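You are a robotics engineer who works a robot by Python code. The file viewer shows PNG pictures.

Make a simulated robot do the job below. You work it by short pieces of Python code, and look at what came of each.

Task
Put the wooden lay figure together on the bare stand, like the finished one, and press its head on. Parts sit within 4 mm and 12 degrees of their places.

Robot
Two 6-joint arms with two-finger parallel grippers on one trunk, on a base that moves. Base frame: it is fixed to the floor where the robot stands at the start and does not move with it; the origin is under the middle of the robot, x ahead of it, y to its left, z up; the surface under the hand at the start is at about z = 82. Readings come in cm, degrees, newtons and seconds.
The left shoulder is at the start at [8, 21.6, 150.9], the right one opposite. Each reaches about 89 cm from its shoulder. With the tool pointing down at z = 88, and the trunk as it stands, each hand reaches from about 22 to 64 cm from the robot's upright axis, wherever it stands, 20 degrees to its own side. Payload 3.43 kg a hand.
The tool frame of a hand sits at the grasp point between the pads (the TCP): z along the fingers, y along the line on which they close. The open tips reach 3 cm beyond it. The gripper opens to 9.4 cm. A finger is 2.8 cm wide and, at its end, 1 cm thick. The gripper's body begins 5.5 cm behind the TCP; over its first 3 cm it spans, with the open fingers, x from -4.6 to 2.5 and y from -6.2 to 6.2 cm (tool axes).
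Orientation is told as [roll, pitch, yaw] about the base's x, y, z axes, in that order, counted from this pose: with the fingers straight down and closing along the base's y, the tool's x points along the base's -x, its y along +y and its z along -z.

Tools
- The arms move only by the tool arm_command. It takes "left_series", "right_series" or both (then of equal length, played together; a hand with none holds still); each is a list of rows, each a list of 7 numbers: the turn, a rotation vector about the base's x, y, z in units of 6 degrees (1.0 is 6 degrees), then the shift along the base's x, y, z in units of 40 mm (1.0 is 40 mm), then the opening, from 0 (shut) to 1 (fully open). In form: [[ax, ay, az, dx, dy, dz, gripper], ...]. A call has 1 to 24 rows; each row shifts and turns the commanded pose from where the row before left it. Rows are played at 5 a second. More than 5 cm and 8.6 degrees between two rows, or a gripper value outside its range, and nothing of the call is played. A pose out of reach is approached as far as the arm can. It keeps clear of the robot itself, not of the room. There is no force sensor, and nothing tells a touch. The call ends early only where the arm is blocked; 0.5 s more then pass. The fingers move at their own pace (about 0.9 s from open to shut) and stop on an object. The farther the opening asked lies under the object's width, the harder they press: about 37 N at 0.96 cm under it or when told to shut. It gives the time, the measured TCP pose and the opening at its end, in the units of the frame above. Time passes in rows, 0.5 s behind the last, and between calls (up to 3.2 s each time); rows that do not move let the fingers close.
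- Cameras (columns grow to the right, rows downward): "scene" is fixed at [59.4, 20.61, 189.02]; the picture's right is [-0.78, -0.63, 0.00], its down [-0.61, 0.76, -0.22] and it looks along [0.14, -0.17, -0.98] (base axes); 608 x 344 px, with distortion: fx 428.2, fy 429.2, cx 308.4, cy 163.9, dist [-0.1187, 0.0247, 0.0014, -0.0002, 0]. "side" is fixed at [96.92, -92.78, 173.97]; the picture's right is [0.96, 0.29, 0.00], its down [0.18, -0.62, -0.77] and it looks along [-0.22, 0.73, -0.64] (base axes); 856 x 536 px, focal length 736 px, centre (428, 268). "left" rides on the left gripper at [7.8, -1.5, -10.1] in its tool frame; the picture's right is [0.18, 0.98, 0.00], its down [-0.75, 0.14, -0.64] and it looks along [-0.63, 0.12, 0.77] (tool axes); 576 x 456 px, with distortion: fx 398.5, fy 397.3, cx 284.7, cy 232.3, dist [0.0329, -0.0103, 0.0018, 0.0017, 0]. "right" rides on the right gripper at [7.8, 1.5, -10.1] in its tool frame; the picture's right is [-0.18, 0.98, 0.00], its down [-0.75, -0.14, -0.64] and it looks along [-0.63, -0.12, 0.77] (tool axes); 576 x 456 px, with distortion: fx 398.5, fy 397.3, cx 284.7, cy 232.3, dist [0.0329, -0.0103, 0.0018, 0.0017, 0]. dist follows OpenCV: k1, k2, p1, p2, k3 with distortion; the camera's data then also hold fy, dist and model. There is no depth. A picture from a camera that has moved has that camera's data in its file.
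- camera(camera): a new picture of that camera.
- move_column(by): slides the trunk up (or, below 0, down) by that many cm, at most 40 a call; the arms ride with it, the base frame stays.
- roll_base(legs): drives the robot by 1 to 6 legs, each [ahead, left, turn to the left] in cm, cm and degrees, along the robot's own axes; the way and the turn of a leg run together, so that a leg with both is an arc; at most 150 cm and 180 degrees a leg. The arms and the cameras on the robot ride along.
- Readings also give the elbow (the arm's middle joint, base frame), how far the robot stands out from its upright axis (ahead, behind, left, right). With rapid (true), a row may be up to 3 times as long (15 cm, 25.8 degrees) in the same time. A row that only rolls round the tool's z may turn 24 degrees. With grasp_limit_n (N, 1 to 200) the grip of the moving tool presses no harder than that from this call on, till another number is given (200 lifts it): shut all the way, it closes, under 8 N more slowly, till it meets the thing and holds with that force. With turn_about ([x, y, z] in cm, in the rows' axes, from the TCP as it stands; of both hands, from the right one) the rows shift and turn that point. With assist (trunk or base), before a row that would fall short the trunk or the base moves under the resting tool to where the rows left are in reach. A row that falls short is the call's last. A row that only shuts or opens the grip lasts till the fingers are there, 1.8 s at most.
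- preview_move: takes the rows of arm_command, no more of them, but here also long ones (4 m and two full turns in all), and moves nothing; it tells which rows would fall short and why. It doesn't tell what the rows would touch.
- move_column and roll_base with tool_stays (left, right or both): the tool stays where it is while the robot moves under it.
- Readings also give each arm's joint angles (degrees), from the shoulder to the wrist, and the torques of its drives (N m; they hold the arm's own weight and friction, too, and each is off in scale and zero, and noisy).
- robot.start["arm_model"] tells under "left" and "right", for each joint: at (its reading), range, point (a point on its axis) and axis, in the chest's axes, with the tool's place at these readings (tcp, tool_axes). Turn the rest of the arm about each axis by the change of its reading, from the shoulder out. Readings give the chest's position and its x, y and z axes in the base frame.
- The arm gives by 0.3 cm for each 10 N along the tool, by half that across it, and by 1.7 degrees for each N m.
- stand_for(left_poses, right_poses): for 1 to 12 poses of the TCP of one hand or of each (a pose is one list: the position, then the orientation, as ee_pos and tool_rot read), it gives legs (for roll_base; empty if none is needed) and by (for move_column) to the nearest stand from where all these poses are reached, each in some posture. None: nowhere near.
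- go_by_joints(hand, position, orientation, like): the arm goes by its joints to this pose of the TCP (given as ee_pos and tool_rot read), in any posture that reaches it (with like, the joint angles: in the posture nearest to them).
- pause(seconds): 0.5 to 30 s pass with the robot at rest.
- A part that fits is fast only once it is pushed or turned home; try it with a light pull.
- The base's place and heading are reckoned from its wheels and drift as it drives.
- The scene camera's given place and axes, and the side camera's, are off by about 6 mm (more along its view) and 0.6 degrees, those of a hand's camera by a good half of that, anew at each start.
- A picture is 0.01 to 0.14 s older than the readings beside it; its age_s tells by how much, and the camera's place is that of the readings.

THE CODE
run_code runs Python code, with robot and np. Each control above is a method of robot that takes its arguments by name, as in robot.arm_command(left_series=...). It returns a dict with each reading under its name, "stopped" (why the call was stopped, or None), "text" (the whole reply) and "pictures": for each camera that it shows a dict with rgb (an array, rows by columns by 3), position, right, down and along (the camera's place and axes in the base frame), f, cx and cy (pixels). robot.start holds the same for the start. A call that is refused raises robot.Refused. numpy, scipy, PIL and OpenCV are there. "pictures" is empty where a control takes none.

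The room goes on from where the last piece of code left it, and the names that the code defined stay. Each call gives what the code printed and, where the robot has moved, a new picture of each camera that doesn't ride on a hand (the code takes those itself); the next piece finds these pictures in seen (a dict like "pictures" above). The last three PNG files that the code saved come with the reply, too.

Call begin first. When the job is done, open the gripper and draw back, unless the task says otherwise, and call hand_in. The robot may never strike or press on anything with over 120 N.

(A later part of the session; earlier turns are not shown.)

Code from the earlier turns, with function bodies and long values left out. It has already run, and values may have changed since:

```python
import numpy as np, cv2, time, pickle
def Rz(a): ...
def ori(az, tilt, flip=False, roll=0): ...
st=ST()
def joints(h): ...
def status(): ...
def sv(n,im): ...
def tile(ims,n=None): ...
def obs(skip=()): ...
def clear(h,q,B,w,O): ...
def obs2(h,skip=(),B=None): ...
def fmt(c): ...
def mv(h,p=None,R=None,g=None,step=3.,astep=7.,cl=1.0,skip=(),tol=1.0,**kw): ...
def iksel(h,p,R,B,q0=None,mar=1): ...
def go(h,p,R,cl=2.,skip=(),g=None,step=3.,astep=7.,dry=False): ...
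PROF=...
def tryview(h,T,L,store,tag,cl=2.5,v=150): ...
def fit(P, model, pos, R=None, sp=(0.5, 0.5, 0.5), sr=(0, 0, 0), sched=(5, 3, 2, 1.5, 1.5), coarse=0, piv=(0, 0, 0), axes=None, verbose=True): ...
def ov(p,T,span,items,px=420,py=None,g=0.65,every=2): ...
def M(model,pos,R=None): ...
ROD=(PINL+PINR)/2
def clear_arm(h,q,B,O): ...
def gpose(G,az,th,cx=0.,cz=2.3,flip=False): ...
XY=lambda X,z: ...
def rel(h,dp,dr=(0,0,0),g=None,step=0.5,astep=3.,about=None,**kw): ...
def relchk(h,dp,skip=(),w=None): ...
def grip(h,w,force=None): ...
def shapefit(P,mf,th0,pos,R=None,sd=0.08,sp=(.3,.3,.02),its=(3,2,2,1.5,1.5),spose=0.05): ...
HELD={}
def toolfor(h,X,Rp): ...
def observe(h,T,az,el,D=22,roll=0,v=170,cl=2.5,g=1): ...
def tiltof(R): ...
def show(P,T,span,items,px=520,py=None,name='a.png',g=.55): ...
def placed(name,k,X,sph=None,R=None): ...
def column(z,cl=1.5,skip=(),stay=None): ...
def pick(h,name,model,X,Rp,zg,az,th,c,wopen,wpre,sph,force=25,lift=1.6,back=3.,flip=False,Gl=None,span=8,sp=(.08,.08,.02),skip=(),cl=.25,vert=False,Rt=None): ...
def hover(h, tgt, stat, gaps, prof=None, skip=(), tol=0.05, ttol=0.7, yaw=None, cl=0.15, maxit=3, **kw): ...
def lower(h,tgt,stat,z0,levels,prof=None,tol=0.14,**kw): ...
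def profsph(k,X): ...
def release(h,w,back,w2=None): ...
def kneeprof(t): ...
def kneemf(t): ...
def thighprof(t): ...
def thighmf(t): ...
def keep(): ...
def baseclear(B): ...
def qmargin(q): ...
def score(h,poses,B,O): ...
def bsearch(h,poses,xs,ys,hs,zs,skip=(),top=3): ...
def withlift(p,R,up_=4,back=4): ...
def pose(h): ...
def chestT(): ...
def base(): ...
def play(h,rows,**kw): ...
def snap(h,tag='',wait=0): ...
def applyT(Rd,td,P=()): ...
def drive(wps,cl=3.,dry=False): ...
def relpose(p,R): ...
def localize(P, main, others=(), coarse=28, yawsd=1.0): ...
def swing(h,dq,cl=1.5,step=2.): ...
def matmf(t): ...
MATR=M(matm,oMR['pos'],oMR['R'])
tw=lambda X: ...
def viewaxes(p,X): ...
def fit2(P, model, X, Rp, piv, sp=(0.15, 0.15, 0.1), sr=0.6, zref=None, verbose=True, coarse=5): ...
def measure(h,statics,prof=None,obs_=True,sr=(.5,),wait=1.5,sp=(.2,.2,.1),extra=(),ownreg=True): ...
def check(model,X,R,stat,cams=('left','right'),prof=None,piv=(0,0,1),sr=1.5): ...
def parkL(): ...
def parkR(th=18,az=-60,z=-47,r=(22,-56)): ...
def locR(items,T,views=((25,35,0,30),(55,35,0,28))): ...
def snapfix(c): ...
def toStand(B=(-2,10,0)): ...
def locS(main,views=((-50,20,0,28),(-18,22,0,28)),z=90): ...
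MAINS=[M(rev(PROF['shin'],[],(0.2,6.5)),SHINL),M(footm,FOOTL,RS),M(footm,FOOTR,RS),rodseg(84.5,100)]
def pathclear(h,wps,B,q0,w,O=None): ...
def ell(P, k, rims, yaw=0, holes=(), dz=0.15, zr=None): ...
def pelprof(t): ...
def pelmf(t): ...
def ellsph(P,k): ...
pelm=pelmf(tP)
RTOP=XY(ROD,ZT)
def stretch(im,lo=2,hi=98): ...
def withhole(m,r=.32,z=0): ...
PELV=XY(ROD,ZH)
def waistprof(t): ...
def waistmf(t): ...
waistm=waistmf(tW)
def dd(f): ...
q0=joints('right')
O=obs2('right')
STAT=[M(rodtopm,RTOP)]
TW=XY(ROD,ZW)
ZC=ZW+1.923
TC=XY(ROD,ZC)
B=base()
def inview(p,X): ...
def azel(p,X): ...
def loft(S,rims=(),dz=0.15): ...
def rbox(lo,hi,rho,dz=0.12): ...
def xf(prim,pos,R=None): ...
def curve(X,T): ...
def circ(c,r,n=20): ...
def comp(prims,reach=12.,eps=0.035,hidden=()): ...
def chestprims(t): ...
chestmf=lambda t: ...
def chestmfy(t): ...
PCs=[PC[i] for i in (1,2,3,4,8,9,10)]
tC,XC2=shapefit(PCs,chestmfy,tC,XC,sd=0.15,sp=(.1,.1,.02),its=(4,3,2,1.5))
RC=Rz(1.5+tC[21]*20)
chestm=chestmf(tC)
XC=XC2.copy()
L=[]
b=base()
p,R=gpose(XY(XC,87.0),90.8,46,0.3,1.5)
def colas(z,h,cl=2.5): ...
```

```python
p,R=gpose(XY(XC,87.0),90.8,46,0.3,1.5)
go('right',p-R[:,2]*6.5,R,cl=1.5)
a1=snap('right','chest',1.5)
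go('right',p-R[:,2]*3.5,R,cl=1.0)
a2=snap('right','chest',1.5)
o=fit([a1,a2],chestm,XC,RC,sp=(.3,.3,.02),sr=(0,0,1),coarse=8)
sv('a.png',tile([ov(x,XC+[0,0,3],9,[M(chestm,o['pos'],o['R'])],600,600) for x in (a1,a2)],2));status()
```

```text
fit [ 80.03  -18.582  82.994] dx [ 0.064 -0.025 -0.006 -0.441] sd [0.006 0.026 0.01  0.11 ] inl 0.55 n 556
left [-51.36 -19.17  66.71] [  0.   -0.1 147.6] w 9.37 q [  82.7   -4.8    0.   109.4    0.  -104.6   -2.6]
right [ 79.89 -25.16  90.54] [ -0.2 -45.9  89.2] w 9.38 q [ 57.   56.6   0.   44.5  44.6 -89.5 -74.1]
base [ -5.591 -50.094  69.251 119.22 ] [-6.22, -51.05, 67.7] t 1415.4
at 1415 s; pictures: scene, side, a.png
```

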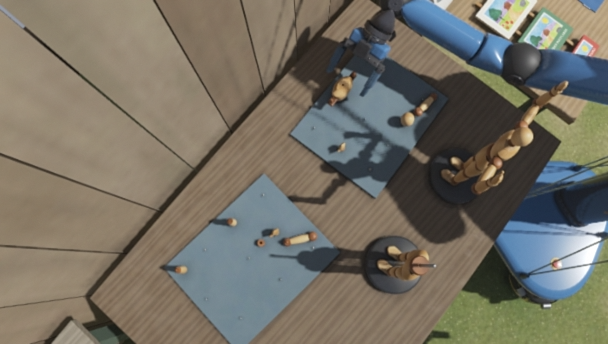

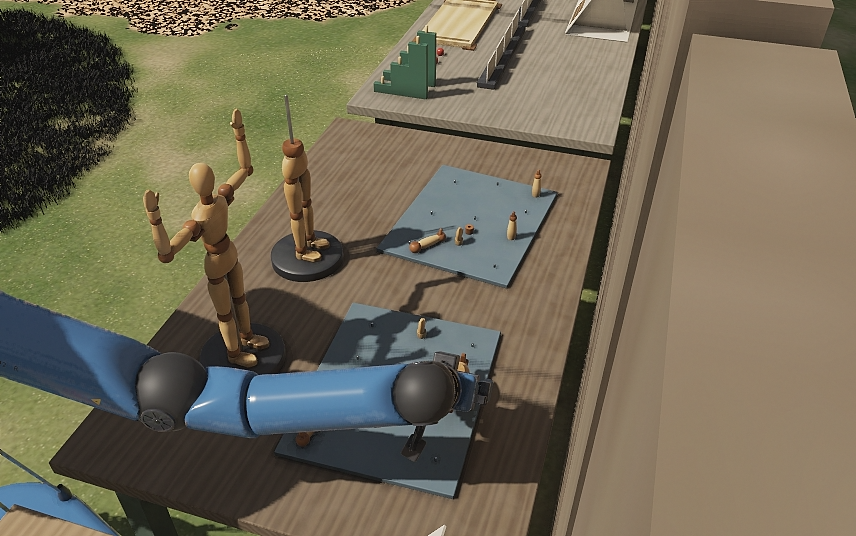

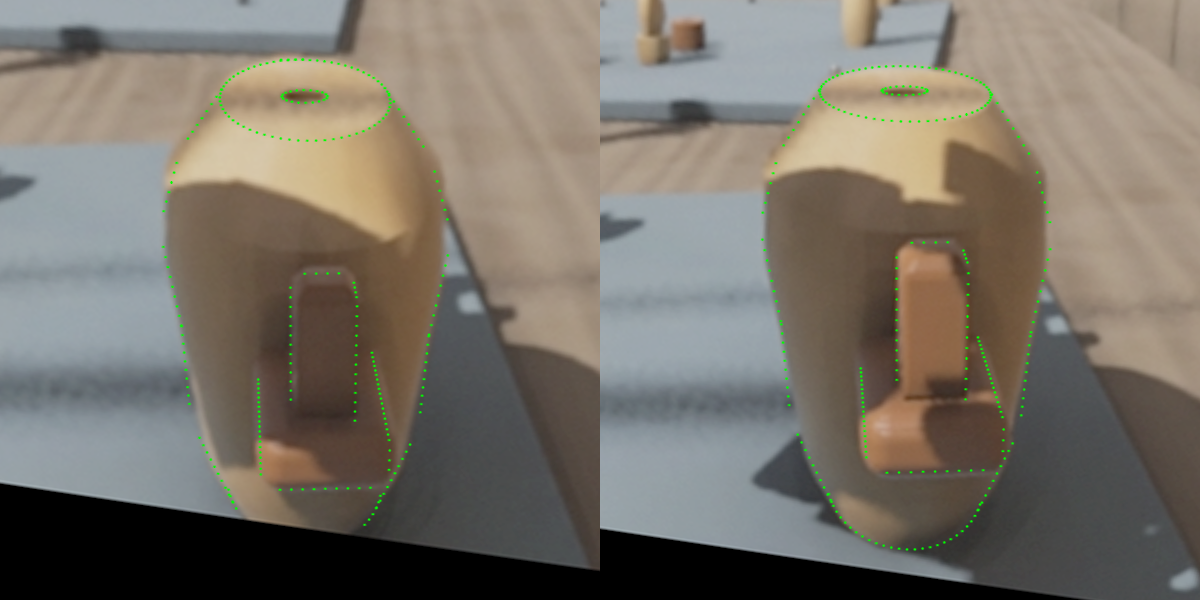

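```python
ZCH=[0,1.4,2.9,4.0,5.3,6.35]
tC[[2,3,4]]=[1.92,2.03,1.97];tC[9]=3.33
tC,XC2=shapefit(PCs+L+[a1,a2],chestmfy,tC,XC,sd=0.08,sp=(.1,.1,.02),its=(3,2,2,1.5))
RC=Rz(1.5+tC[21]*20);chestm=chestmf(tC)
o=fit([a1,a2],chestm,XC2,RC,sp=(.3,.3,.02),sr=(0,0,1))
sv('a.png',tile([ov(x,XC+[0,0,3],9,[M(chestm,o['pos'],o['R'])],600,600) for x in (a1,a2)],2))
```

```text
shape [ 1.234  1.705  1.871  2.015  1.958  1.192  2.075  2.785  3.147  3.395  3.314  2.023  5.123  6.147  0.734  5.453  3.117  3.794  0.357  4.717  5.359 -0.044] pos [ 79.987 -18.539  82.999] inl 0.78
  fit [ 80.024 -18.549  82.988] dx [ 0.037 -0.01  -0.011 -0.265] sd [0.005 0.024 0.009 0.104] inl 0.64 n 556
at 1415 s; pictures: a.png
```

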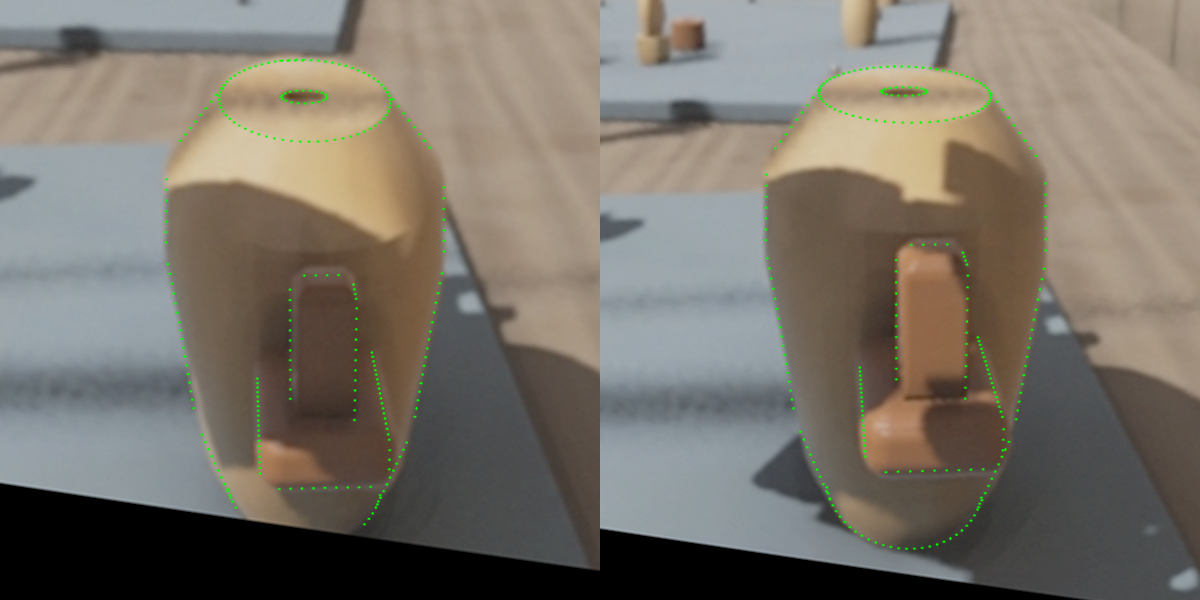

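```python
XC=o['pos'].copy();XC[2]=83.0;RC=o['R'];yawC=np.degrees(np.arctan2(RC[1,0],RC[0,0]));print(yawC)
sphC=np.array([[0,y,z,r] for y,z,r in [(0,1.6,1.7),(.9,1.6,1.6),(-.9,1.6,1.6),(0,3.2,1.9),(1.3,3.2,1.85),(-1.3,3.2,1.85),(0,4.3,2.0),(1.4,4.3,1.95),(-1.4,4.3,1.95)]]+[[x,s*y,3.45,.45] for s in(1,-1) for y in (3.6,4.3,5.1) for x in (-.35,.35)]+[[0,s*4.72,z,.42] for s in(1,-1) for z in (4.1,4.55,5.0)])
cC=[0.0,0,1.6]
grip('right',5.4)
a2,o2=pick('right','chest',chestm,XC,RC,4.2,90+yawC,46,cC,5.4,4.7,sphC,force=30,lift=1.6,back=3.0,span=10)
status()
```

```text
0.3610144782225348
grasp clearance 2.2 tip+/table
Traceback (most recent call last):
  File "code156", line 5, in <module>
    a2,o2=pick('right','chest',chestm,XC,RC,4.2,90+yawC,46,cC,5.4,4.7,sphC,force=30,lift=1.6,back=3.0,span=10)
          ~~~~^^^^^^^^^^^^^^^^^^^^^^^^^^^^^^^^^^^^^^^^^^^^^^^^^^^^^^^^^^^^^^^^^^^^^^^^^^^^^^^^^^^^^^^^^^^^^^^^
RuntimeError: goal clearance 0.4 tip+/chest
at 1419 s; pictures: scene, side
```

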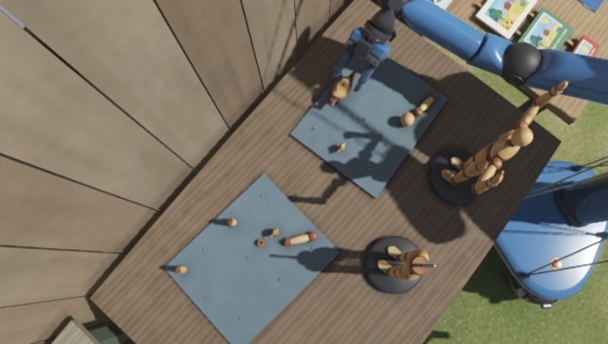

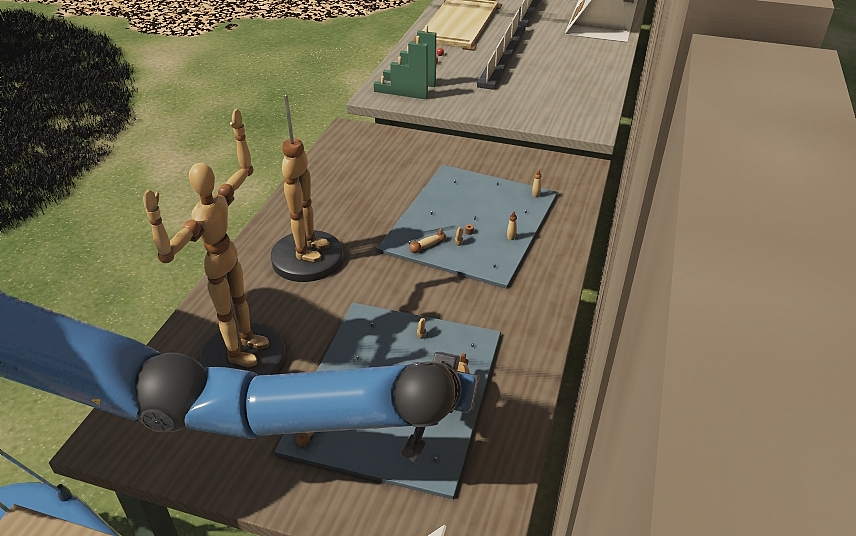

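```python
placed('chest',None,XC,sphC,RC)
grip('right',7.6)
a2,o2=pick('right','chest',chestm,XC,RC,4.2,90+yawC,46,cC,7.6,4.8,sphC,force=30,lift=1.6,back=3.0,span=10)
status()
```

```text
grasp clearance 2.2 tip+/table
  L-c [0.133 0.043 2.973] inl 0.66 [ 0.022  0.009 -0.015]
  L-c [-0.053  0.028  0.689] inl 0.59 [-0.02  -0.03  -0.005]
  L-c [ 0.07   0.027 -0.06 ] inl 0.60 [-0.077 -0.037  0.009]
  closed w 3.9 in tool [0.052 0.    1.538] tilt [0.021 0.28 ] inl 0.57
  lifted w 3.9 in tool [ 0.052 -0.001  1.537] tilt [0.002 0.23 ] inl 0.51
left [-51.36 -19.16  66.72] [  0.   -0.1 147.6] w 9.37 q [  82.7   -4.8    0.   109.4    0.  -104.6   -2.6]
right [ 80.13 -22.76  89.94] [ -0.4 -45.8  88.7] w 3.9 q [ 55.   57.9   0.   41.   44.1 -86.  -74. ]
base [ -5.581 -50.094  69.251 119.22 ] [-6.22, -51.05, 67.7] t 1436.0
at 1436 s; pictures: scene, side, a.png
```

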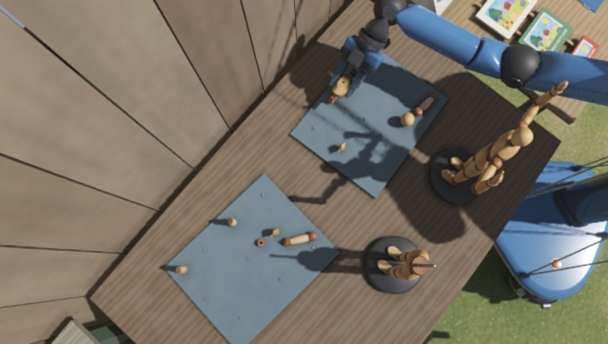

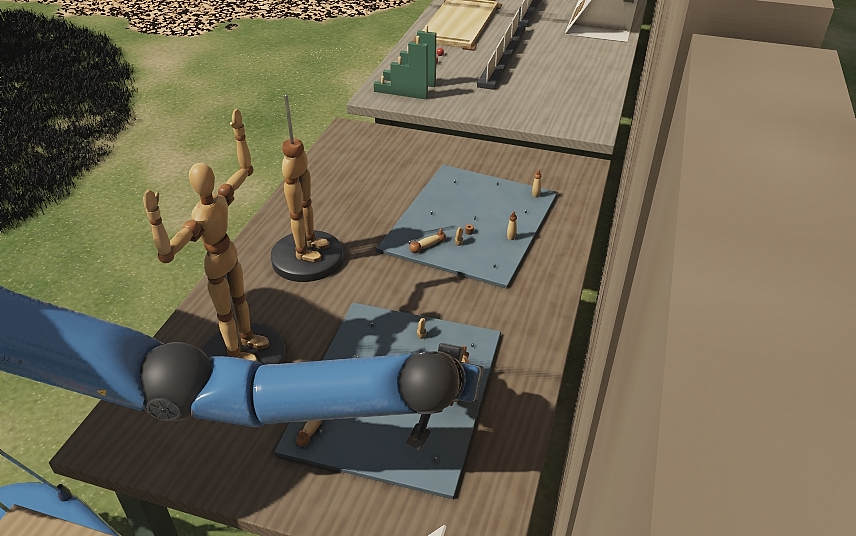

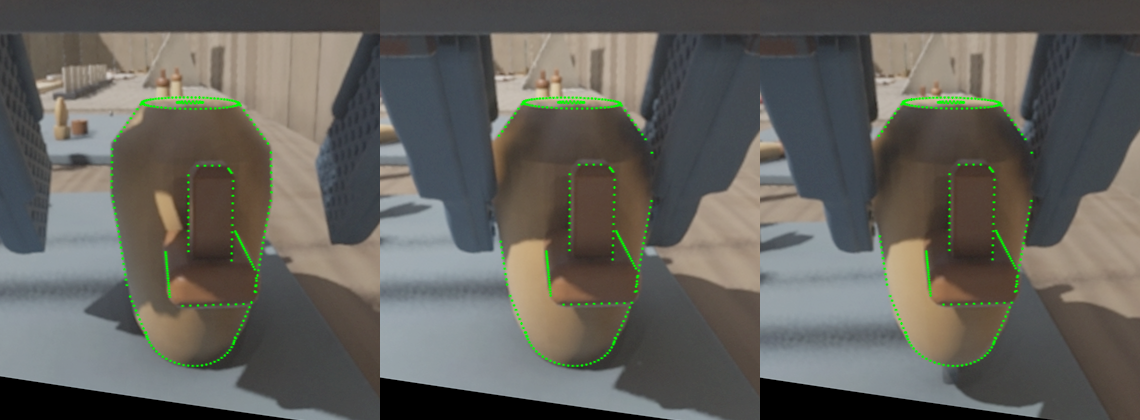

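```python
rel('right',[0,0,1.5],step=.4)
p,R=pose('right')
print(mv('right',p+[-2,-2,4],cl=1.0,step=1.5))
print(go('right',[70,-35,100],ori(55,46),cl=2.5))
B=base();q0=joints('right');O=obs2('right')
for z in (119,125,131,137,143,150):
    B1=B.copy();B1[3]=z
    print(z,[(d,fmt(clear('right',q0+np.array([d,0,0,0,0,0,0]),B1,3.6,O))) for d in (-4,0,4,8)])
status()
```

```text
(array([ 0.068, -0.027,  0.03 ]), array([0., 0., 0.]))
Traceback (most recent call last):
  File "code158", line 4, in <module>
    print(go('right',[70,-35,100],ori(55,46),cl=2.5))
          ~~^^^^^^^^^^^^^^^^^^^^^^^^^^^^^^^^^^^^^^^^
RuntimeError: goal clearance -0.1 upper/neigh
at 1439 s; pictures: scene, side
```

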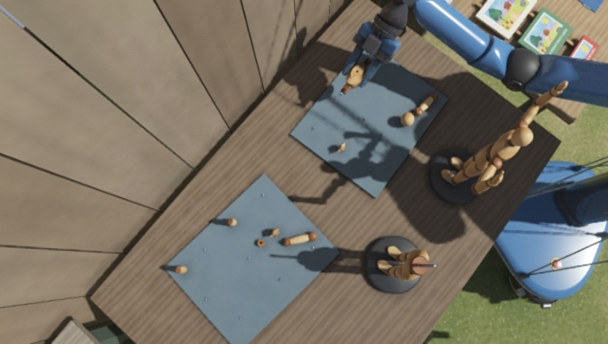

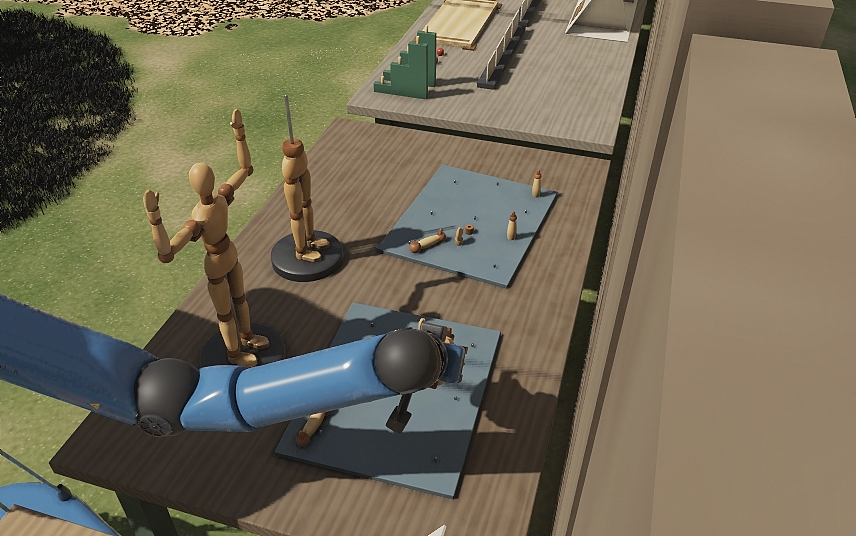

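```python
B=base();q0=joints('right');O=obs2('right')
for z in (119,125,131,137,143,150):
    B1=B.copy();B1[3]=z
    print(z,[(d,fmt(clear('right',q0+np.array([d,0,0,0,0,0,0]),B1,3.9,O))) for d in (-4,0,4,8)])
column(150.4,cl=4)
print(go('right',*relpose([24,-56,-26],ori(-50,46)),cl=3,dry=True))
status()
```

```text
119 [(-4, '6.9 held/table'), (0, '6.9 held/table'), (4, '6.9 held/table'), (8, '4.0 fore/neigh')]
125 [(-4, '4.3 upper/fig'), (0, '6.1 upper/fig'), (4, '6.8 elbow/neigh'), (8, '3.8 fore/neigh')]
131 [(-4, '3.3 upper/fig'), (0, '5.4 upper/fig'), (4, '7.4 elbow/neigh'), (8, '4.7 elbow/neigh')]
137 [(-4, '3.4 upper/fig'), (0, '5.5 upper/fig'), (4, '7.5 upper/fig'), (8, '7.2 body/wall')]
143 [(-4, '3.6 upper/fig'), (0, '5.8 upper/fig'), (4, '7.9 upper/fig'), (8, '7.2 body/wall')]
150 [(-4, '6.7 upper/fig'), (0, '8.4 upper/fig'), (4, '8.6 body/wall'), (8, '7.2 body/wall')]
Traceback (most recent call last):
  File "code159", line 6, in <module>
    print(go('right',*relpose([24,-56,-26],ori(-50,46)),cl=3,dry=True))
          ~~^^^^^^^^^^^^^^^^^^^^^^^^^^^^^^^^^^^^^^^^^^^^^^^^^^^^^^^^^^
RuntimeError: no ik
at 1443 s; pictures: scene, side
```

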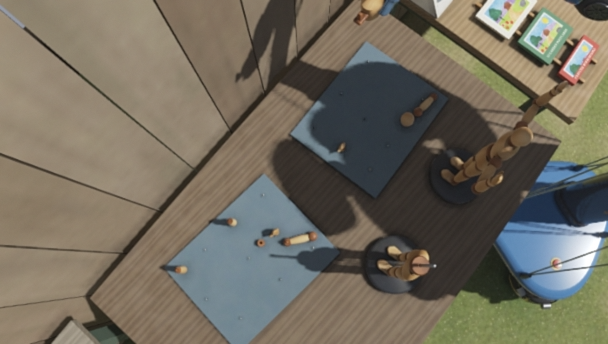

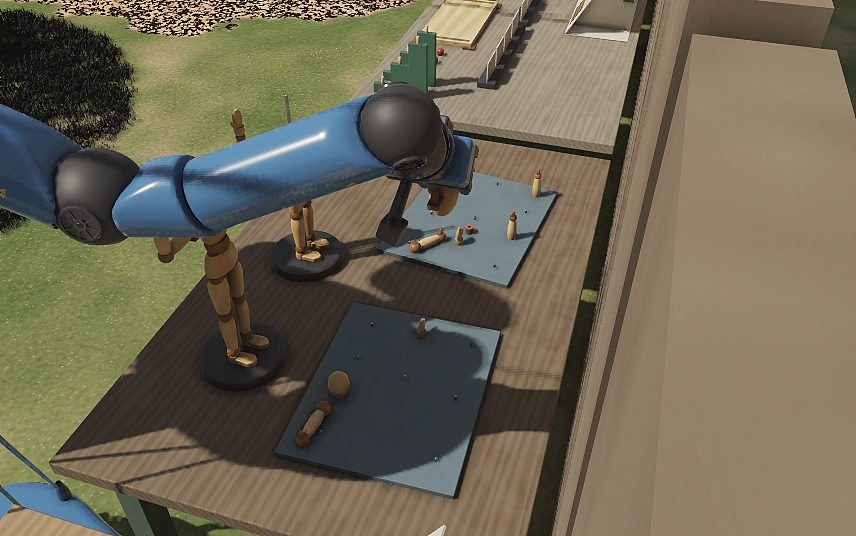

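```python
def carrysearch(h,th,B1s,xs=(20,26,32),ys=(-50,-56,-62),zs=(-22,-26,-30,-34),azs=(-60,-40,-20,0)):
    B=base();O=obs();w=st.r[h+'_gripper_width'];res=[]
    for x in xs:
      for y in ys:
        for z in zs:
          for az in azs:
            p,R=relpose([x,y,z],ori(az,th));q=iksel(h,p,R,B)
            if q is None or qmargin(q)<3: continue
            c=min(clear(h,q,np.array(b,float),w,O) for b in B1s)
            res.append((round(c[0],1),(x,y,z,az),round(qmargin(q)),c[1:]))
    return sorted(res,reverse=True)[:5]
b=base()
res=carrysearch('right',46,[[b[0],b[1],hd,150.4] for hd in range(0,71,5)]+[[-6,y,0,150.4] for y in range(-50,21,6)])
for r_ in res: print(r_)
```

```text
(np.float64(9.0), (32, -56, -22, -40), 4, ('held', np.str_('neigh')))
(np.float64(8.9), (20, -62, -22, -60), 4, ('held', np.str_('neigh')))
(np.float64(8.6), (26, -50, -30, -20), 3, ('held', np.str_('neigh')))
(np.float64(8.4), (32, -56, -22, -60), 3, ('cam', np.str_('fig')))
(np.float64(8.3), (26, -62, -22, -40), 5, ('held', np.str_('neigh')))
at 1443 s; pictures: none, as the robot has not moved
```

```python
print(go('right',*relpose([26,-62,-22],ori(-40,46)),cl=3,step=2.5))
b=base();drive([(b[0],b[1],0),(-8,-50,0),(-8,20,0)]);status()
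L=locS(MAINS);status()
```

```text
(array([-0.096,  0.205,  0.17 ]), array([ 0.148, -0.261,  0.408]))
drive clearance (np.float64(5.297617835312245), 'base', 'legs')
base [ -7.573  19.718  -0.296 150.03 ] []
left [ 7.7  72.27 97.94] [ 0.  -0.1 78.1] w 9.37 q [  82.7   -4.6    0.   110.1    0.  -105.3   -2.7]
right [ 17.54 -43.77 128.15] [ -0.1 -46.3 -41.5] w 3.9 q [  77.9   15.5    0.   136.3   28.4 -109.9  -18.2]
base [ -7.573  19.718  -0.296 150.03 ] [-6.57, 18.6, -2.3] t 1455.6
  coarse [0.318 0.076] inl 0.56 n 468
  coarse [0.109 0.266] inl 0.66 n 490
  tri z err -0.004161561854346019
  yaw 0.0621427260106515 inl 0.58 n 693
drift [-0.394 -0.017  0.   ] yaw 0.08242894965644612 inl 0.62 sd [0.009 0.006 0.032]
left [31.09 10.07 97.7 ] [  8.4 -39.1 -33.4] w 9.37 q [-55.3  -8.3   0.  104.7 -25.3 -65.2  31.2]
right [ 17.54 -43.79 128.14] [ -0.1 -46.3 -41.5] w 3.9 q [  77.9   15.5    0.   136.3   28.5 -109.9  -18.2]
base [ -7.164  19.787  -0.378 150.03 ] [-6.57, 18.6, -2.3] t 1468.6
at 1469 s; pictures: scene, side
```

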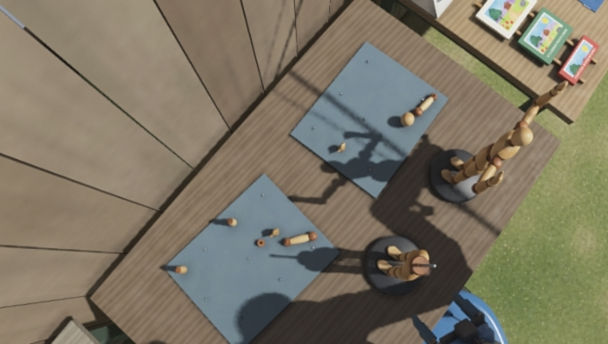

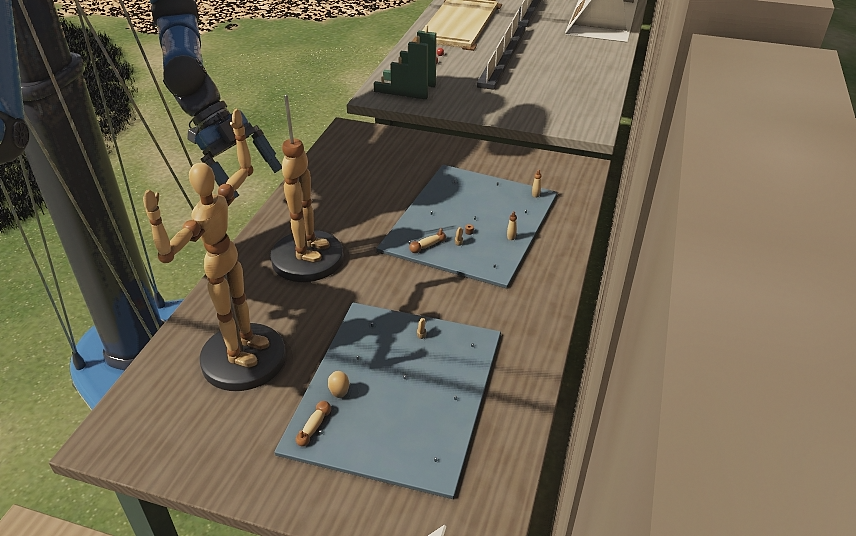

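```python
B=base();H=HELD['right']
for az in (0,15,25,35,45):
    out=[]
    for z in (119.2,117.2,112,ZC):
        p,R=toolfor('right',XY(ROD,z),Rz(az-90));q=iksel('right',p,R,B)
        out.append(None if q is None else (round(qmargin(q)),fmt(min(clear_arm('right',q,B,obs())))))
    print(az,out)
observe('left',RTOP+[0,0,2.0],-62,-18,24,cl=2)
p,R=toolfor('right',RTOP+[0,0,2.0],Rz(30-90))
print(go('right',p,R,cl=1.2))
PROF['chest']=[(0,2.1),(2.9,3.2),(5.1,3.3),(6.15,2.0)]
P,o=measure('right',STAT,PROF['chest'],sr=(1.0,))
print(o['pos']-RTOP,tiltof(o['R']))
show(P,RTOP+[0,0,3.5],14,[M(H['model'],o['pos'],o['R'])]+STAT,px=700)
status()
```

```text
0 [(7, '20.4 fore/rod'), (8, '19.9 fore/rod'), (13, '17.0 fore/rod'), (18, '14.4 fore/rod')]
15 [(5, '19.7 fore/fig'), (7, '19.1 fore/fig'), (12, '16.7 fore/fig'), (17, '14.4 fore/rod')]
25 [(6, '18.0 fore/fig'), (8, '17.3 fore/fig'), (13, '14.7 fore/fig'), (17, '13.3 fore/fig')]
35 [(8, '16.2 fore/fig'), (10, '15.4 fore/fig'), (15, '12.6 fore/fig'), (19, '10.9 fore/fig')]
45 [(8, '14.4 fore/fig'), (12, '13.5 fore/fig'), (18, '10.4 fore/fig'), (22, '8.6 fore/fig')]
(array([-0.174,  0.035, -0.158]), array([-0.113, -0.126, -0.083]))
  reg right [-0.146 -0.016  0.   ] sd [0.019 0.016 0.   ] inl 0.62 n 24
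  reg left [ 0.044 -0.015  0.   ] sd [0.007 0.024 0.   ] inl 0.96 n 93
  view right [-0.002  0.005 -0.236] inl 0.69 n 272
  view left [ 0.037 -0.057 -0.056] inl 0.82 n 299
[ 0.011 -0.227  1.866] [-0.33  -0.143]
left [ 38.26  15.89 117.14] [  39.1  -73.5 -103.8] w 9.37 q [-11.7 -10.9   0.  121.9  59.9 -59.6 -66.5]
right [ 42.26   5.3  124.36] [ -1.  -45.8  28.7] w 3.9 q [  -4.5    6.2    0.   140.    18.1 -102.5  -14.8]
base [ -7.145  19.818  -0.378 150.03 ] [-6.57, 18.6, -2.3] t 1478.3
at 1478 s; pictures: scene, side, a.png
```

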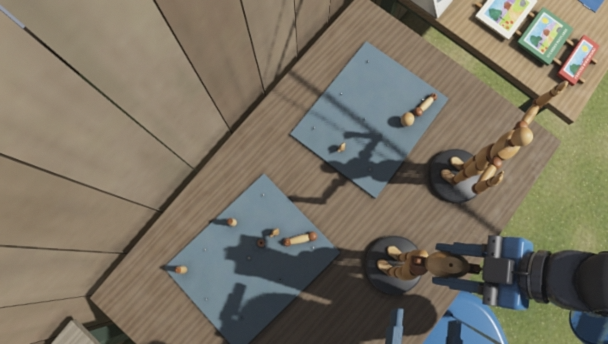

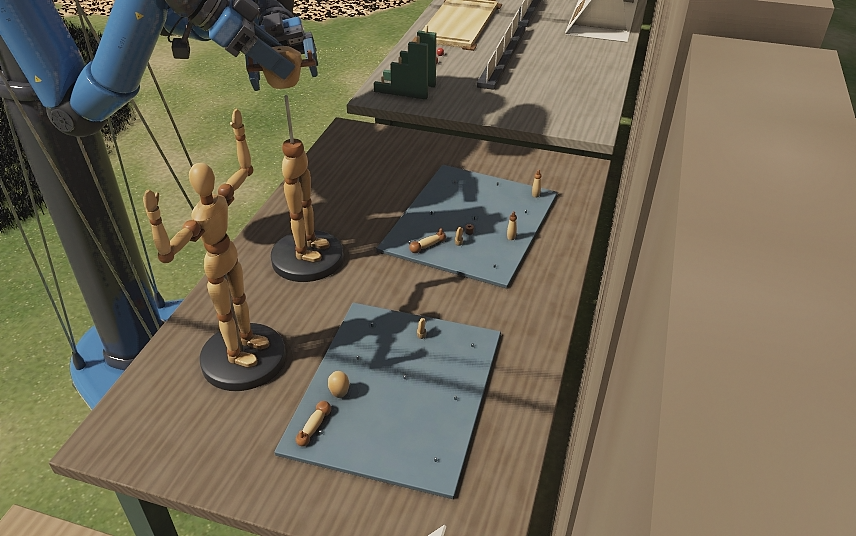

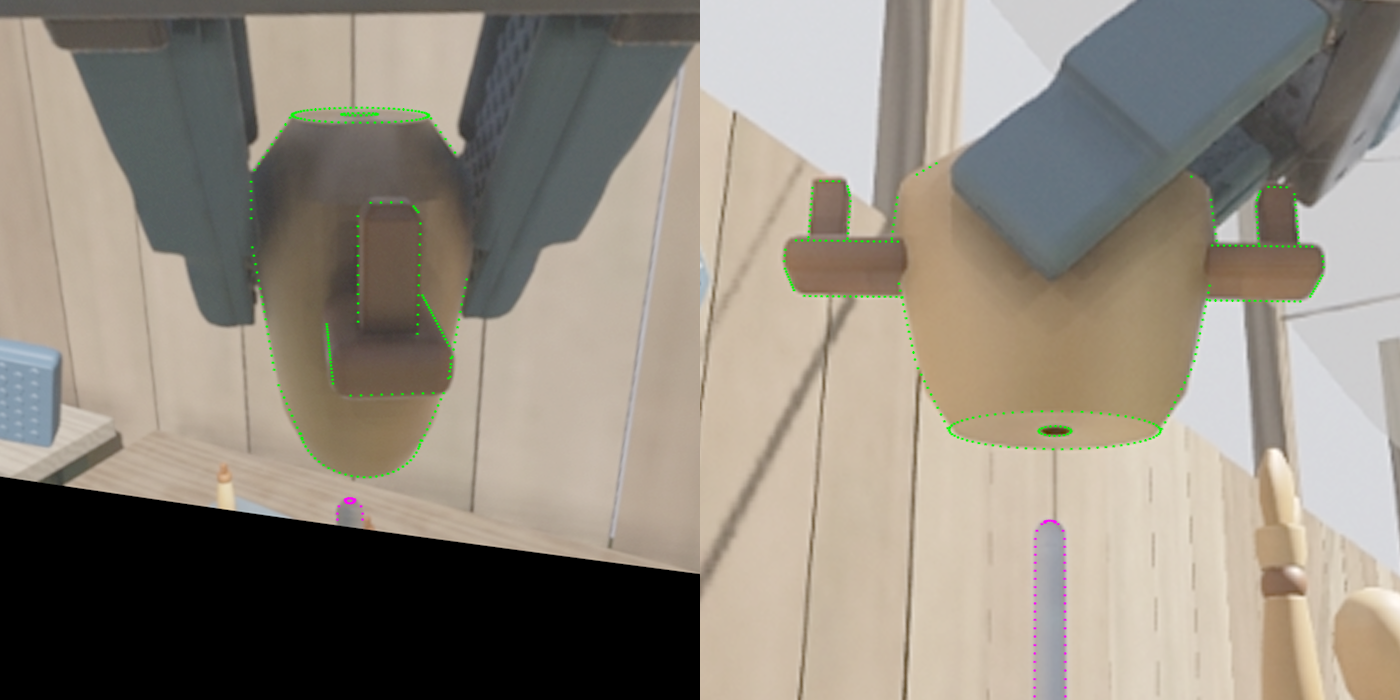

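```python
PROF['chestb']=[(0,1.9),(2.9,2.0),(6.15,2.0)]
P,o=hover('right',RTOP,STAT,[0.8,0.3],PROF['chestb'],skip=('rod',),sr=(.7,),ttol=.5)
show(P,RTOP+[0,0,0],6,[M(H['model'],o['pos'],o['R'])]+STAT,px=600)
```

```text
reg right [-0.148 -0.021  0.   ] sd [0.019 0.017 0.   ] inl 0.62 n 24
  reg left [ 0.046 -0.015  0.   ] sd [0.007 0.023 0.   ] inl 0.96 n 93
  view right [-0.001  0.004 -0.203] inl 0.68 n 272
  view left [ 0.033 -0.052 -0.043] inl 0.84 n 299
offset [ 0.011 -0.226  1.864] tilt [-0.289 -0.139] yaw err 0.0
  reg right [-0.08   0.006  0.   ] sd [0.012 0.149 0.   ] inl 1.00 n 15
  reg left [ 0.045 -0.028  0.   ] sd [0.007 0.024 0.   ] inl 0.96 n 93
  view right [ 0.007  0.024 -0.254] inl 0.73 n 264
  view left [-0.019  0.022  0.035] inl 0.84 n 304
offset [ 0.16  -0.039  0.885] tilt [-0.495 -0.295] yaw err 0.0
  reg right [-0.069  0.005  0.   ] sd [0.012 0.149 0.   ] inl 0.94 n 17
  reg left [ 0.044 -0.022  0.   ] sd [0.007 0.023 0.   ] inl 0.98 n 93
  view right [0.001 0.003 0.101] inl 0.72 n 264
  view left [ 0.039 -0.022  0.013] inl 0.84 n 310
offset [-0.024 -0.084  0.257] tilt [-0.411 -0.266] yaw err 0.0
  reg right [-0.099  0.005  0.   ] sd [0.012 0.149 0.   ] inl 1.00 n 15
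  reg left [ 0.047 -0.023  0.   ] sd [0.007 0.023 0.   ] inl 0.97 n 93
  view right [ 0.002  0.007 -0.191] inl 0.71 n 266
  view left [0.025 0.029 0.005] inl 0.82 n 303
offset [0.053 0.014 0.296] tilt [-0.535 -0.396] yaw err 0.0
  reg right [-0.116  0.004  0.   ] sd [0.012 0.149 0.   ] inl 1.00 n 15
  reg left [ 0.057 -0.025  0.   ] sd [0.007 0.023 0.   ] inl 0.98 n 93
  view right [ 0.    -0.01  -0.083] inl 0.70 n 269
  view left [-0.061 -0.02  -0.07 ] inl 0.83 n 306
offset [-0.04   0.033  0.258] tilt [-0.227  0.029] yaw err 0.0
  reg right [-0.088  0.006  0.   ] sd [0.011 0.149 0.   ] inl 1.00 n 17
  reg left [ 0.054 -0.023  0.   ] sd [0.007 0.023 0.   ] inl 0.97 n 93
  view right [0.002 0.011 0.214] inl 0.70 n 265
  view left [ 0.058 -0.031  0.024] inl 0.86 n 307
offset [-0.01  -0.018  0.288] tilt [-0.059  0.145] yaw err 0.0
at 1493 s; pictures: scene, side, a.png
```

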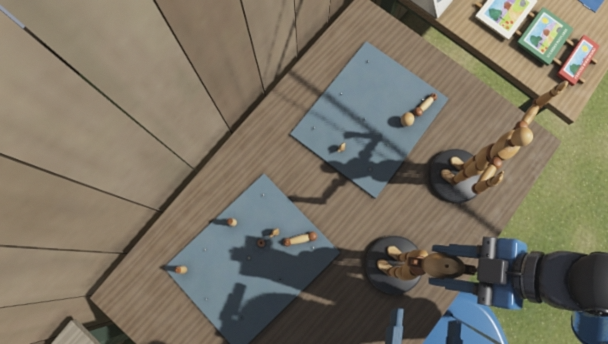

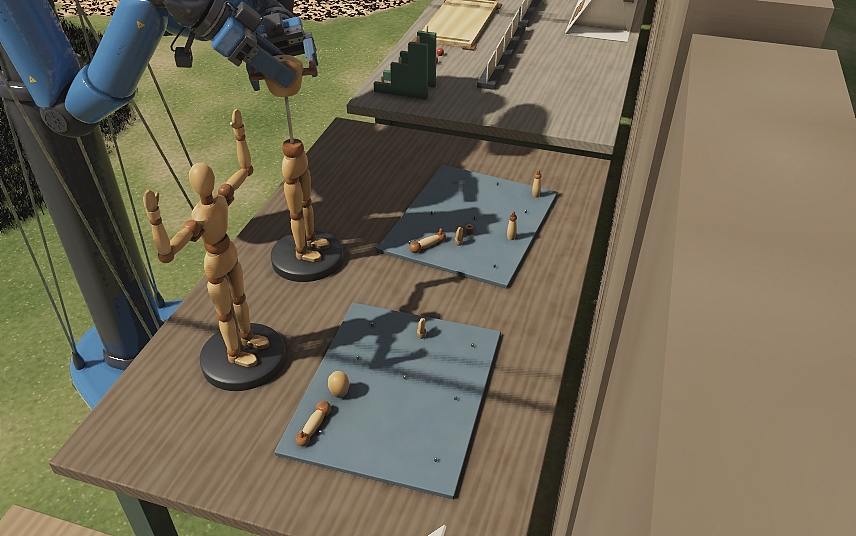

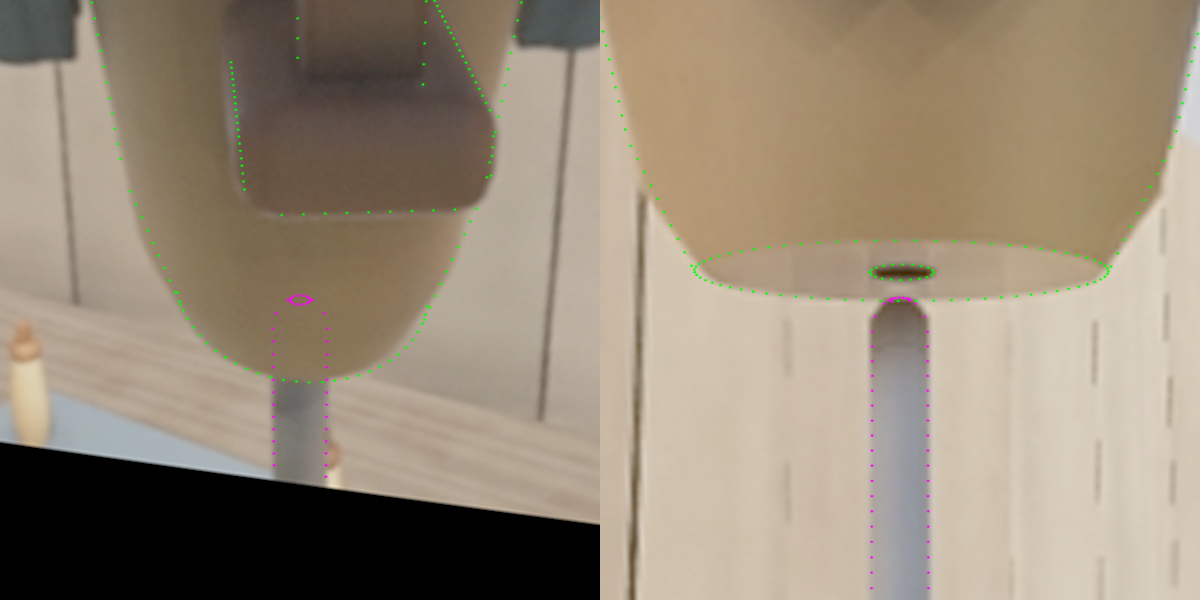

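```python
tg=RTOP-[0,0,4.0]
P,o,ok=lower('right',tg,STAT,4.29,[3.5,2.6,1.3,0],PROF['chestb'],ownreg=False,tol=.18,sr=(.7,))
show(P,RTOP+[0,0,-1],13,[M(H['model'],o['pos'],o['R'])]+STAT,px=600);status()
```

```text
reg left [ 0.06  -0.006  0.   ] sd [0.007 0.15  0.   ] inl 1.00 n 74
  view right [-0.001  0.016 -0.141] inl 0.73 n 265
  view left [-0.008  0.066  0.114] inl 0.83 n 310
level 3.5 offset [-0.002  0.011  3.458] tilt [-0.155 -0.257] slip [ 0.017 -0.013  0.04 ]
  reg left [ 0.059 -0.008  0.   ] sd [0.008 0.15  0.   ] inl 1.00 n 62
  view right [ 0.     0.017 -0.154] inl 0.72 n 265
  view left [-0.022  0.104  0.183] inl 0.81 n 314
level 2.6 offset [-0.005  0.036  2.508] tilt [0.004 0.008] slip [ 0.017 -0.017  0.068]
  reg left [ 0.067 -0.005  0.   ] sd [0.009 0.15  0.   ] inl 1.00 n 48
  view right [-0.002  0.025 -0.136] inl 0.70 n 265
  view left [-0.057  0.077  0.19 ] inl 0.75 n 317
level 1.3 offset [-0.012  0.019  1.37 ] tilt [ 0.149 -0.235] slip [-0.01  -0.014  0.088]
  reg left [ 0.051 -0.004  0.   ] sd [0.012 0.15  0.   ] inl 1.00 n 28
  view right [-0.003  0.025 -0.111] inl 0.72 n 265
  view left [0.031 0.026 0.196] inl 0.70 n 320
level 0 offset [-0.012  0.077  0.039] tilt [0.203 0.06 ] slip [ 0.027 -0.004  0.003]
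left [ 38.18  15.91 117.13] [  39.   -73.6 -103.8] w 9.37 q [-11.7 -10.9   0.  121.9  59.9 -59.6 -66.5]
right [ 42.51   5.34 118.54] [  0.3 -45.7  27.9] w 3.9 q [ -4.5  -1.    0.  134.8  18.2 -91.  -18.1]
base [ -7.095  19.819  -0.378 149.89 ] [-6.57, 18.6, -2.3] t 1506.2
at 1506 s; pictures: scene, side, a.png
```

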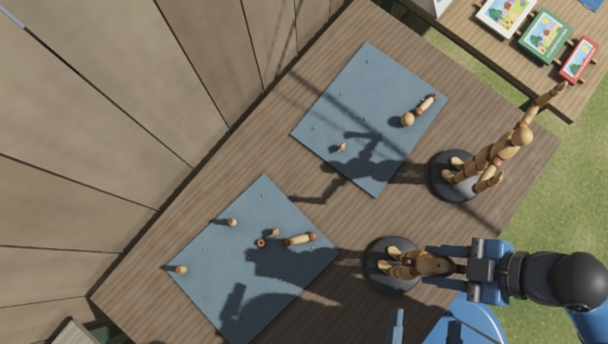

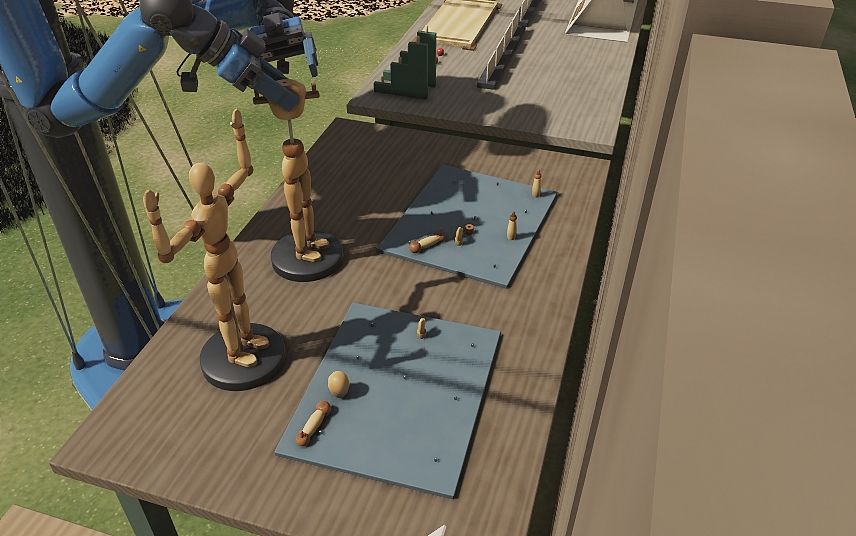

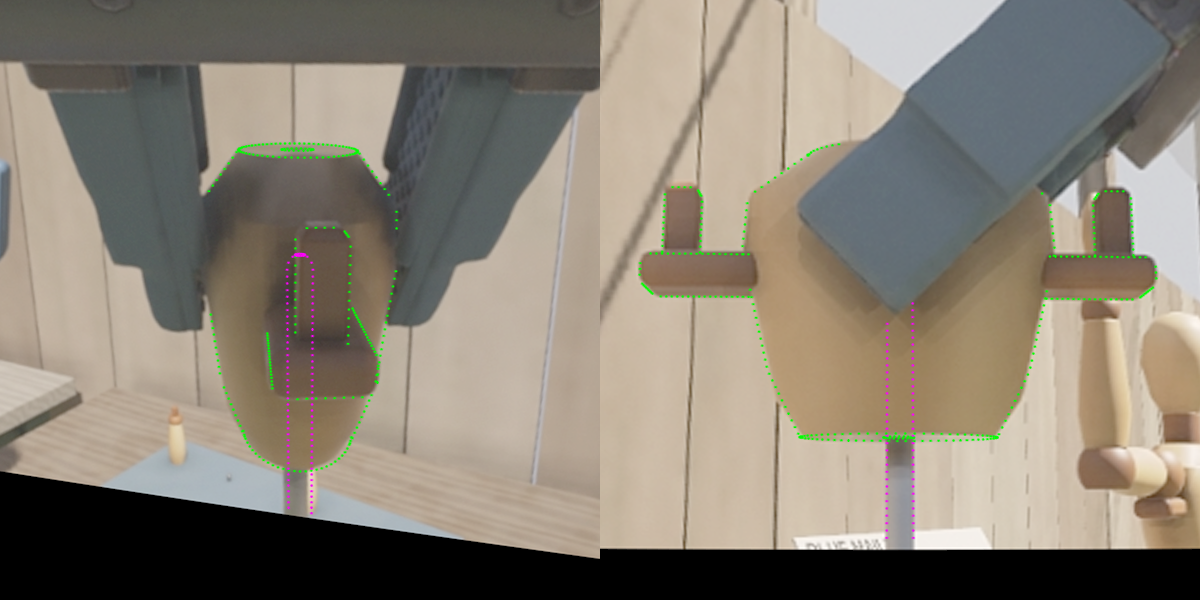

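```python
observe('left',XY(ROD,110.5),-62,2,25,cl=2)
print(relchk('right',[0,0,-5.2],skip=('rod','waist')))
STATW=[M(pelm,PELV,Rz(0.6)),M(waistm,TW)]
P,o=measure('right',STATW,PROF['chestb'],ownreg=False);e=o['pos']-TC;print(e,tiltof(o['R']))
P,o,ok=lower('right',TC,STATW,e[2],[3.2,1.5,0.5],PROF['chestb'],ownreg=False,tol=.2,sr=(.7,))
show(P,TC+[0,0,3],15,[M(H['model'],o['pos'],o['R'])]+STATW,px=600);status()
```

```text
1.7 held/pelvis
  reg left [0.062 0.024 0.   ] sd [0.009 0.008 0.   ] inl 0.57 n 377
  view right [-0.003  0.025 -0.065] inl 0.72 n 265
  view left [ 0.029 -0.017  0.107] inl 0.67 n 267
[-0.007  0.08   5.299] [0.217 0.129]
  reg left [0.065 0.024 0.   ] sd [0.009 0.008 0.   ] inl 0.54 n 377
  view right [-0.002  0.025 -0.086] inl 0.68 n 265
  view left [-0.038 -0.003  0.381] inl 0.78 n 317
level 3.2 offset [0.013 0.075 3.215] tilt [ 0.074 -0.183] slip [-0.034 -0.008  0.055]
  reg left [0.06  0.007 0.   ] sd [0.009 0.008 0.   ] inl 0.60 n 379
  view right [-0.003  0.025 -0.123] inl 0.71 n 265
  view left [-0.069 -0.01   0.195] inl 0.82 n 277
level 1.5 offset [-0.008  0.068  1.578] tilt [ 0.003 -0.09 ] slip [-0.047 -0.011  0.068]
  reg left [ 0.116 -0.018  0.   ] sd [0.009 0.008 0.   ] inl 0.55 n 379
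  view right [-0.001  0.024  0.013] inl 0.72 n 265
  view left [-0.056  0.021  0.316] inl 0.75 n 277
level 0.5 offset [-0.005  0.053  0.559] tilt [ 0.096 -0.118] slip [-0.035 -0.004  0.074]
left [ 37.9   16.57 112.74] [ 16.2 -55.5 -83. ] w 9.37 q [-14.5  -7.8   0.  123.3  39.8 -73.6 -54.4]
right [ 42.4    5.37 113.8 ] [ -0.1 -45.7  28.1] w 3.9 q [ -4.7  -5.8   0.  129.8  18.  -81.5 -21.1]
base [ -7.153  19.757  -0.378 150.03 ] [-6.57, 18.6, -2.3] t 1520.7
at 1521 s; pictures: scene, side, a.png
```

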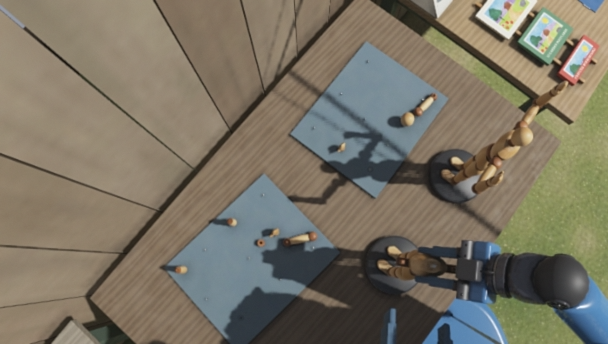

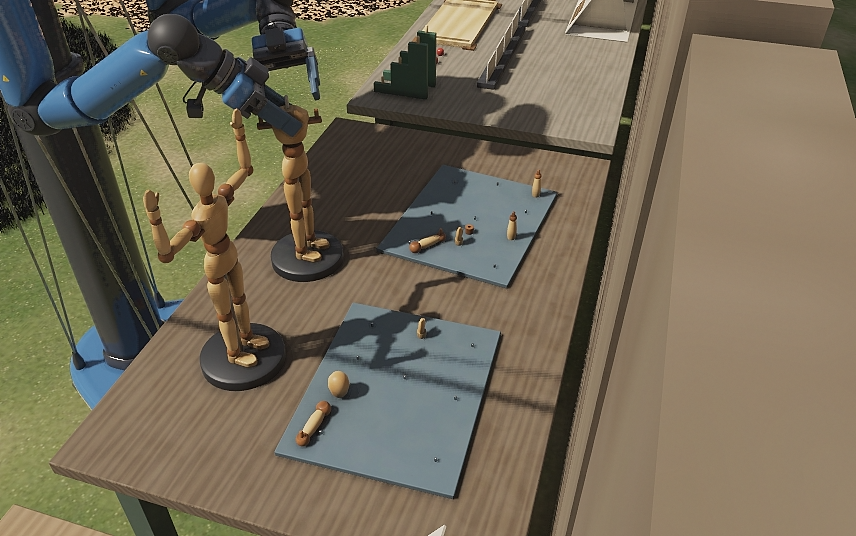

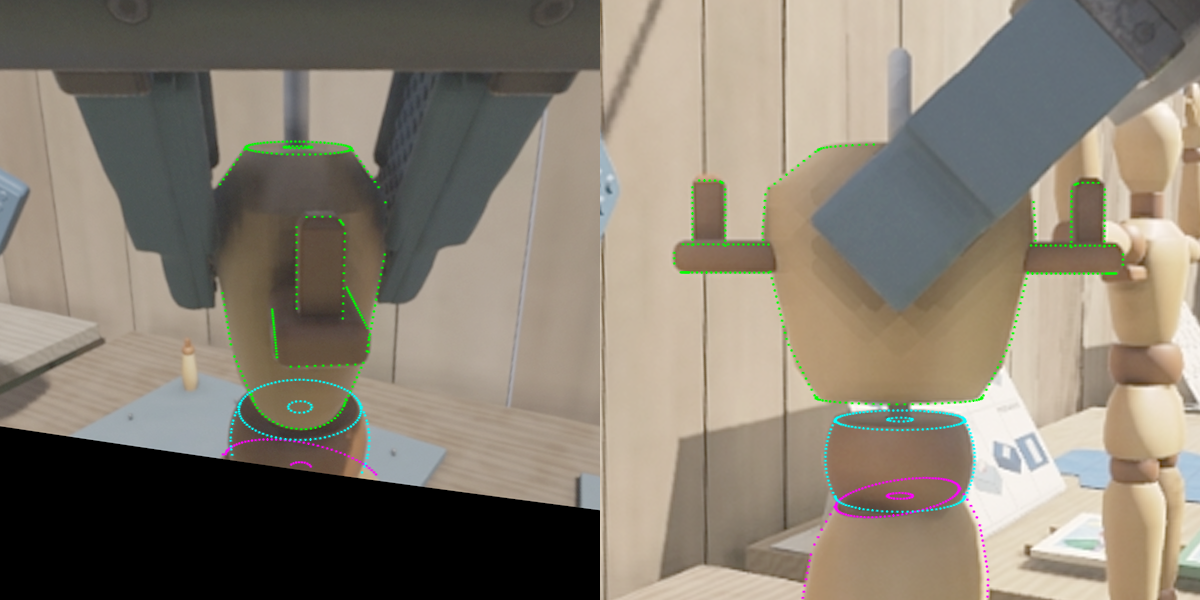

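```python
rel('right',[0,-0.02,-0.5],step=0.15)
P,o=measure('right',STATW,PROF['chestb'],ownreg=False);e=o['pos']-TC;print(e,tiltof(o['R']))
RCn=o['R']
R=pose('right')[1];u=-R[:,2]
Hh=release('right',7.0,[u*1.0,u*5.5])
P,o=check(chestm,TC,RCn,STATW,prof=PROF['chestb'],piv=(0,0,3))
yawof=lambda R:np.degrees(np.arctan2(R[1,0],R[0,0]))
RCn=Rz(yawof(o['R']));print(yawof(RCn))
placed('chest',None,TC,sphC,RCn)
show(P,TC+[0,0,3],15,[M(chestm,o['pos'],o['R'])]+STATW,px=600);status()
B=base()
for th in (46,55):
  out=[]
  for az in range(30,-111,-14):
    p,R=gpose(XY(ROD,ZC+4.2),az,th,0,1.6);q=iksel('left',p,R,B)
    out.append(None if q is None else (az,round(qmargin(q)),fmt(min(clear_arm('left',q,B,obs())))))
  print(th,out)
```

```text
reg left [0.093 0.015 0.   ] sd [0.01  0.008 0.   ] inl 0.46 n 303
  view right [-0.003  0.025 -0.071] inl 0.73 n 265
  view left [-0.06  -0.009  0.278] inl 0.67 n 266
[0.011 0.054 0.069] [ 0.102 -0.092]
  reg left [0.086 0.022 0.   ] sd [0.009 0.008 0.   ] inl 0.53 n 273
  reg right [-0.113  0.009  0.   ] sd [0.027 0.135 0.   ] inl 0.71 n 7
  view left [-0.051 -0.089 -0.236] inl 0.70 n 296
  view right [-0.015 -0.05  -0.096] inl 0.67 n 272
placed offset [0.027 0.024 0.063] tilt [-0.094  0.069]
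-60.09462273262377
left [ 37.87  16.58 112.75] [ 16.3 -55.5 -83. ] w 9.37 q [-14.5  -7.8   0.  123.3  39.8 -73.6 -54.4]
right [ 38.2    3.34 117.83] [  0.  -45.7  28.1] w 7.03 q [ -0.2  -8.5   0.  140.6  20.9 -90.5 -21.7]
base [ -7.174  19.777  -0.378 149.9  ] [-6.57, 18.6, -2.3] t 1529.3
46 [(30, 13, '8.5 arm/column'), (16, 20, '7.1 arm/column'), (2, 27, '7.9 arm/column'), (-12, 34, '10.2 arm/column'), (-26, 35, '12.8 arm/column'), (-40, 34, '14.5 fore/rod'), (-54, 35, '14.5 fore/rod'), (-68, 33, '14.5 fore/rod'), (-82, 26, '14.5 fore/rod'), (-96, 18, '14.5 fore/rod'), (-110, 11, '14.2 fore/rod')]
55 [(30, 16, '5.5 arm/column'), (16, 25, '4.6 arm/column'), (2, 35, '6.6 arm/column'), (-12, 38, '9.0 arm/column'), (-26, 34, '12.3 arm/column'), (-40, 33, '15.2 fore/rod'), (-54, 35, '15.2 fore/rod'), (-68, 39, '15.2 fore/rod'), (-82, 33, '15.2 fore/rod'), (-96, 23, '15.0 fore/chest'), (-110, 14, '14.2 fore/chest')]
at 1529 s; pictures: scene, side, a.png
```

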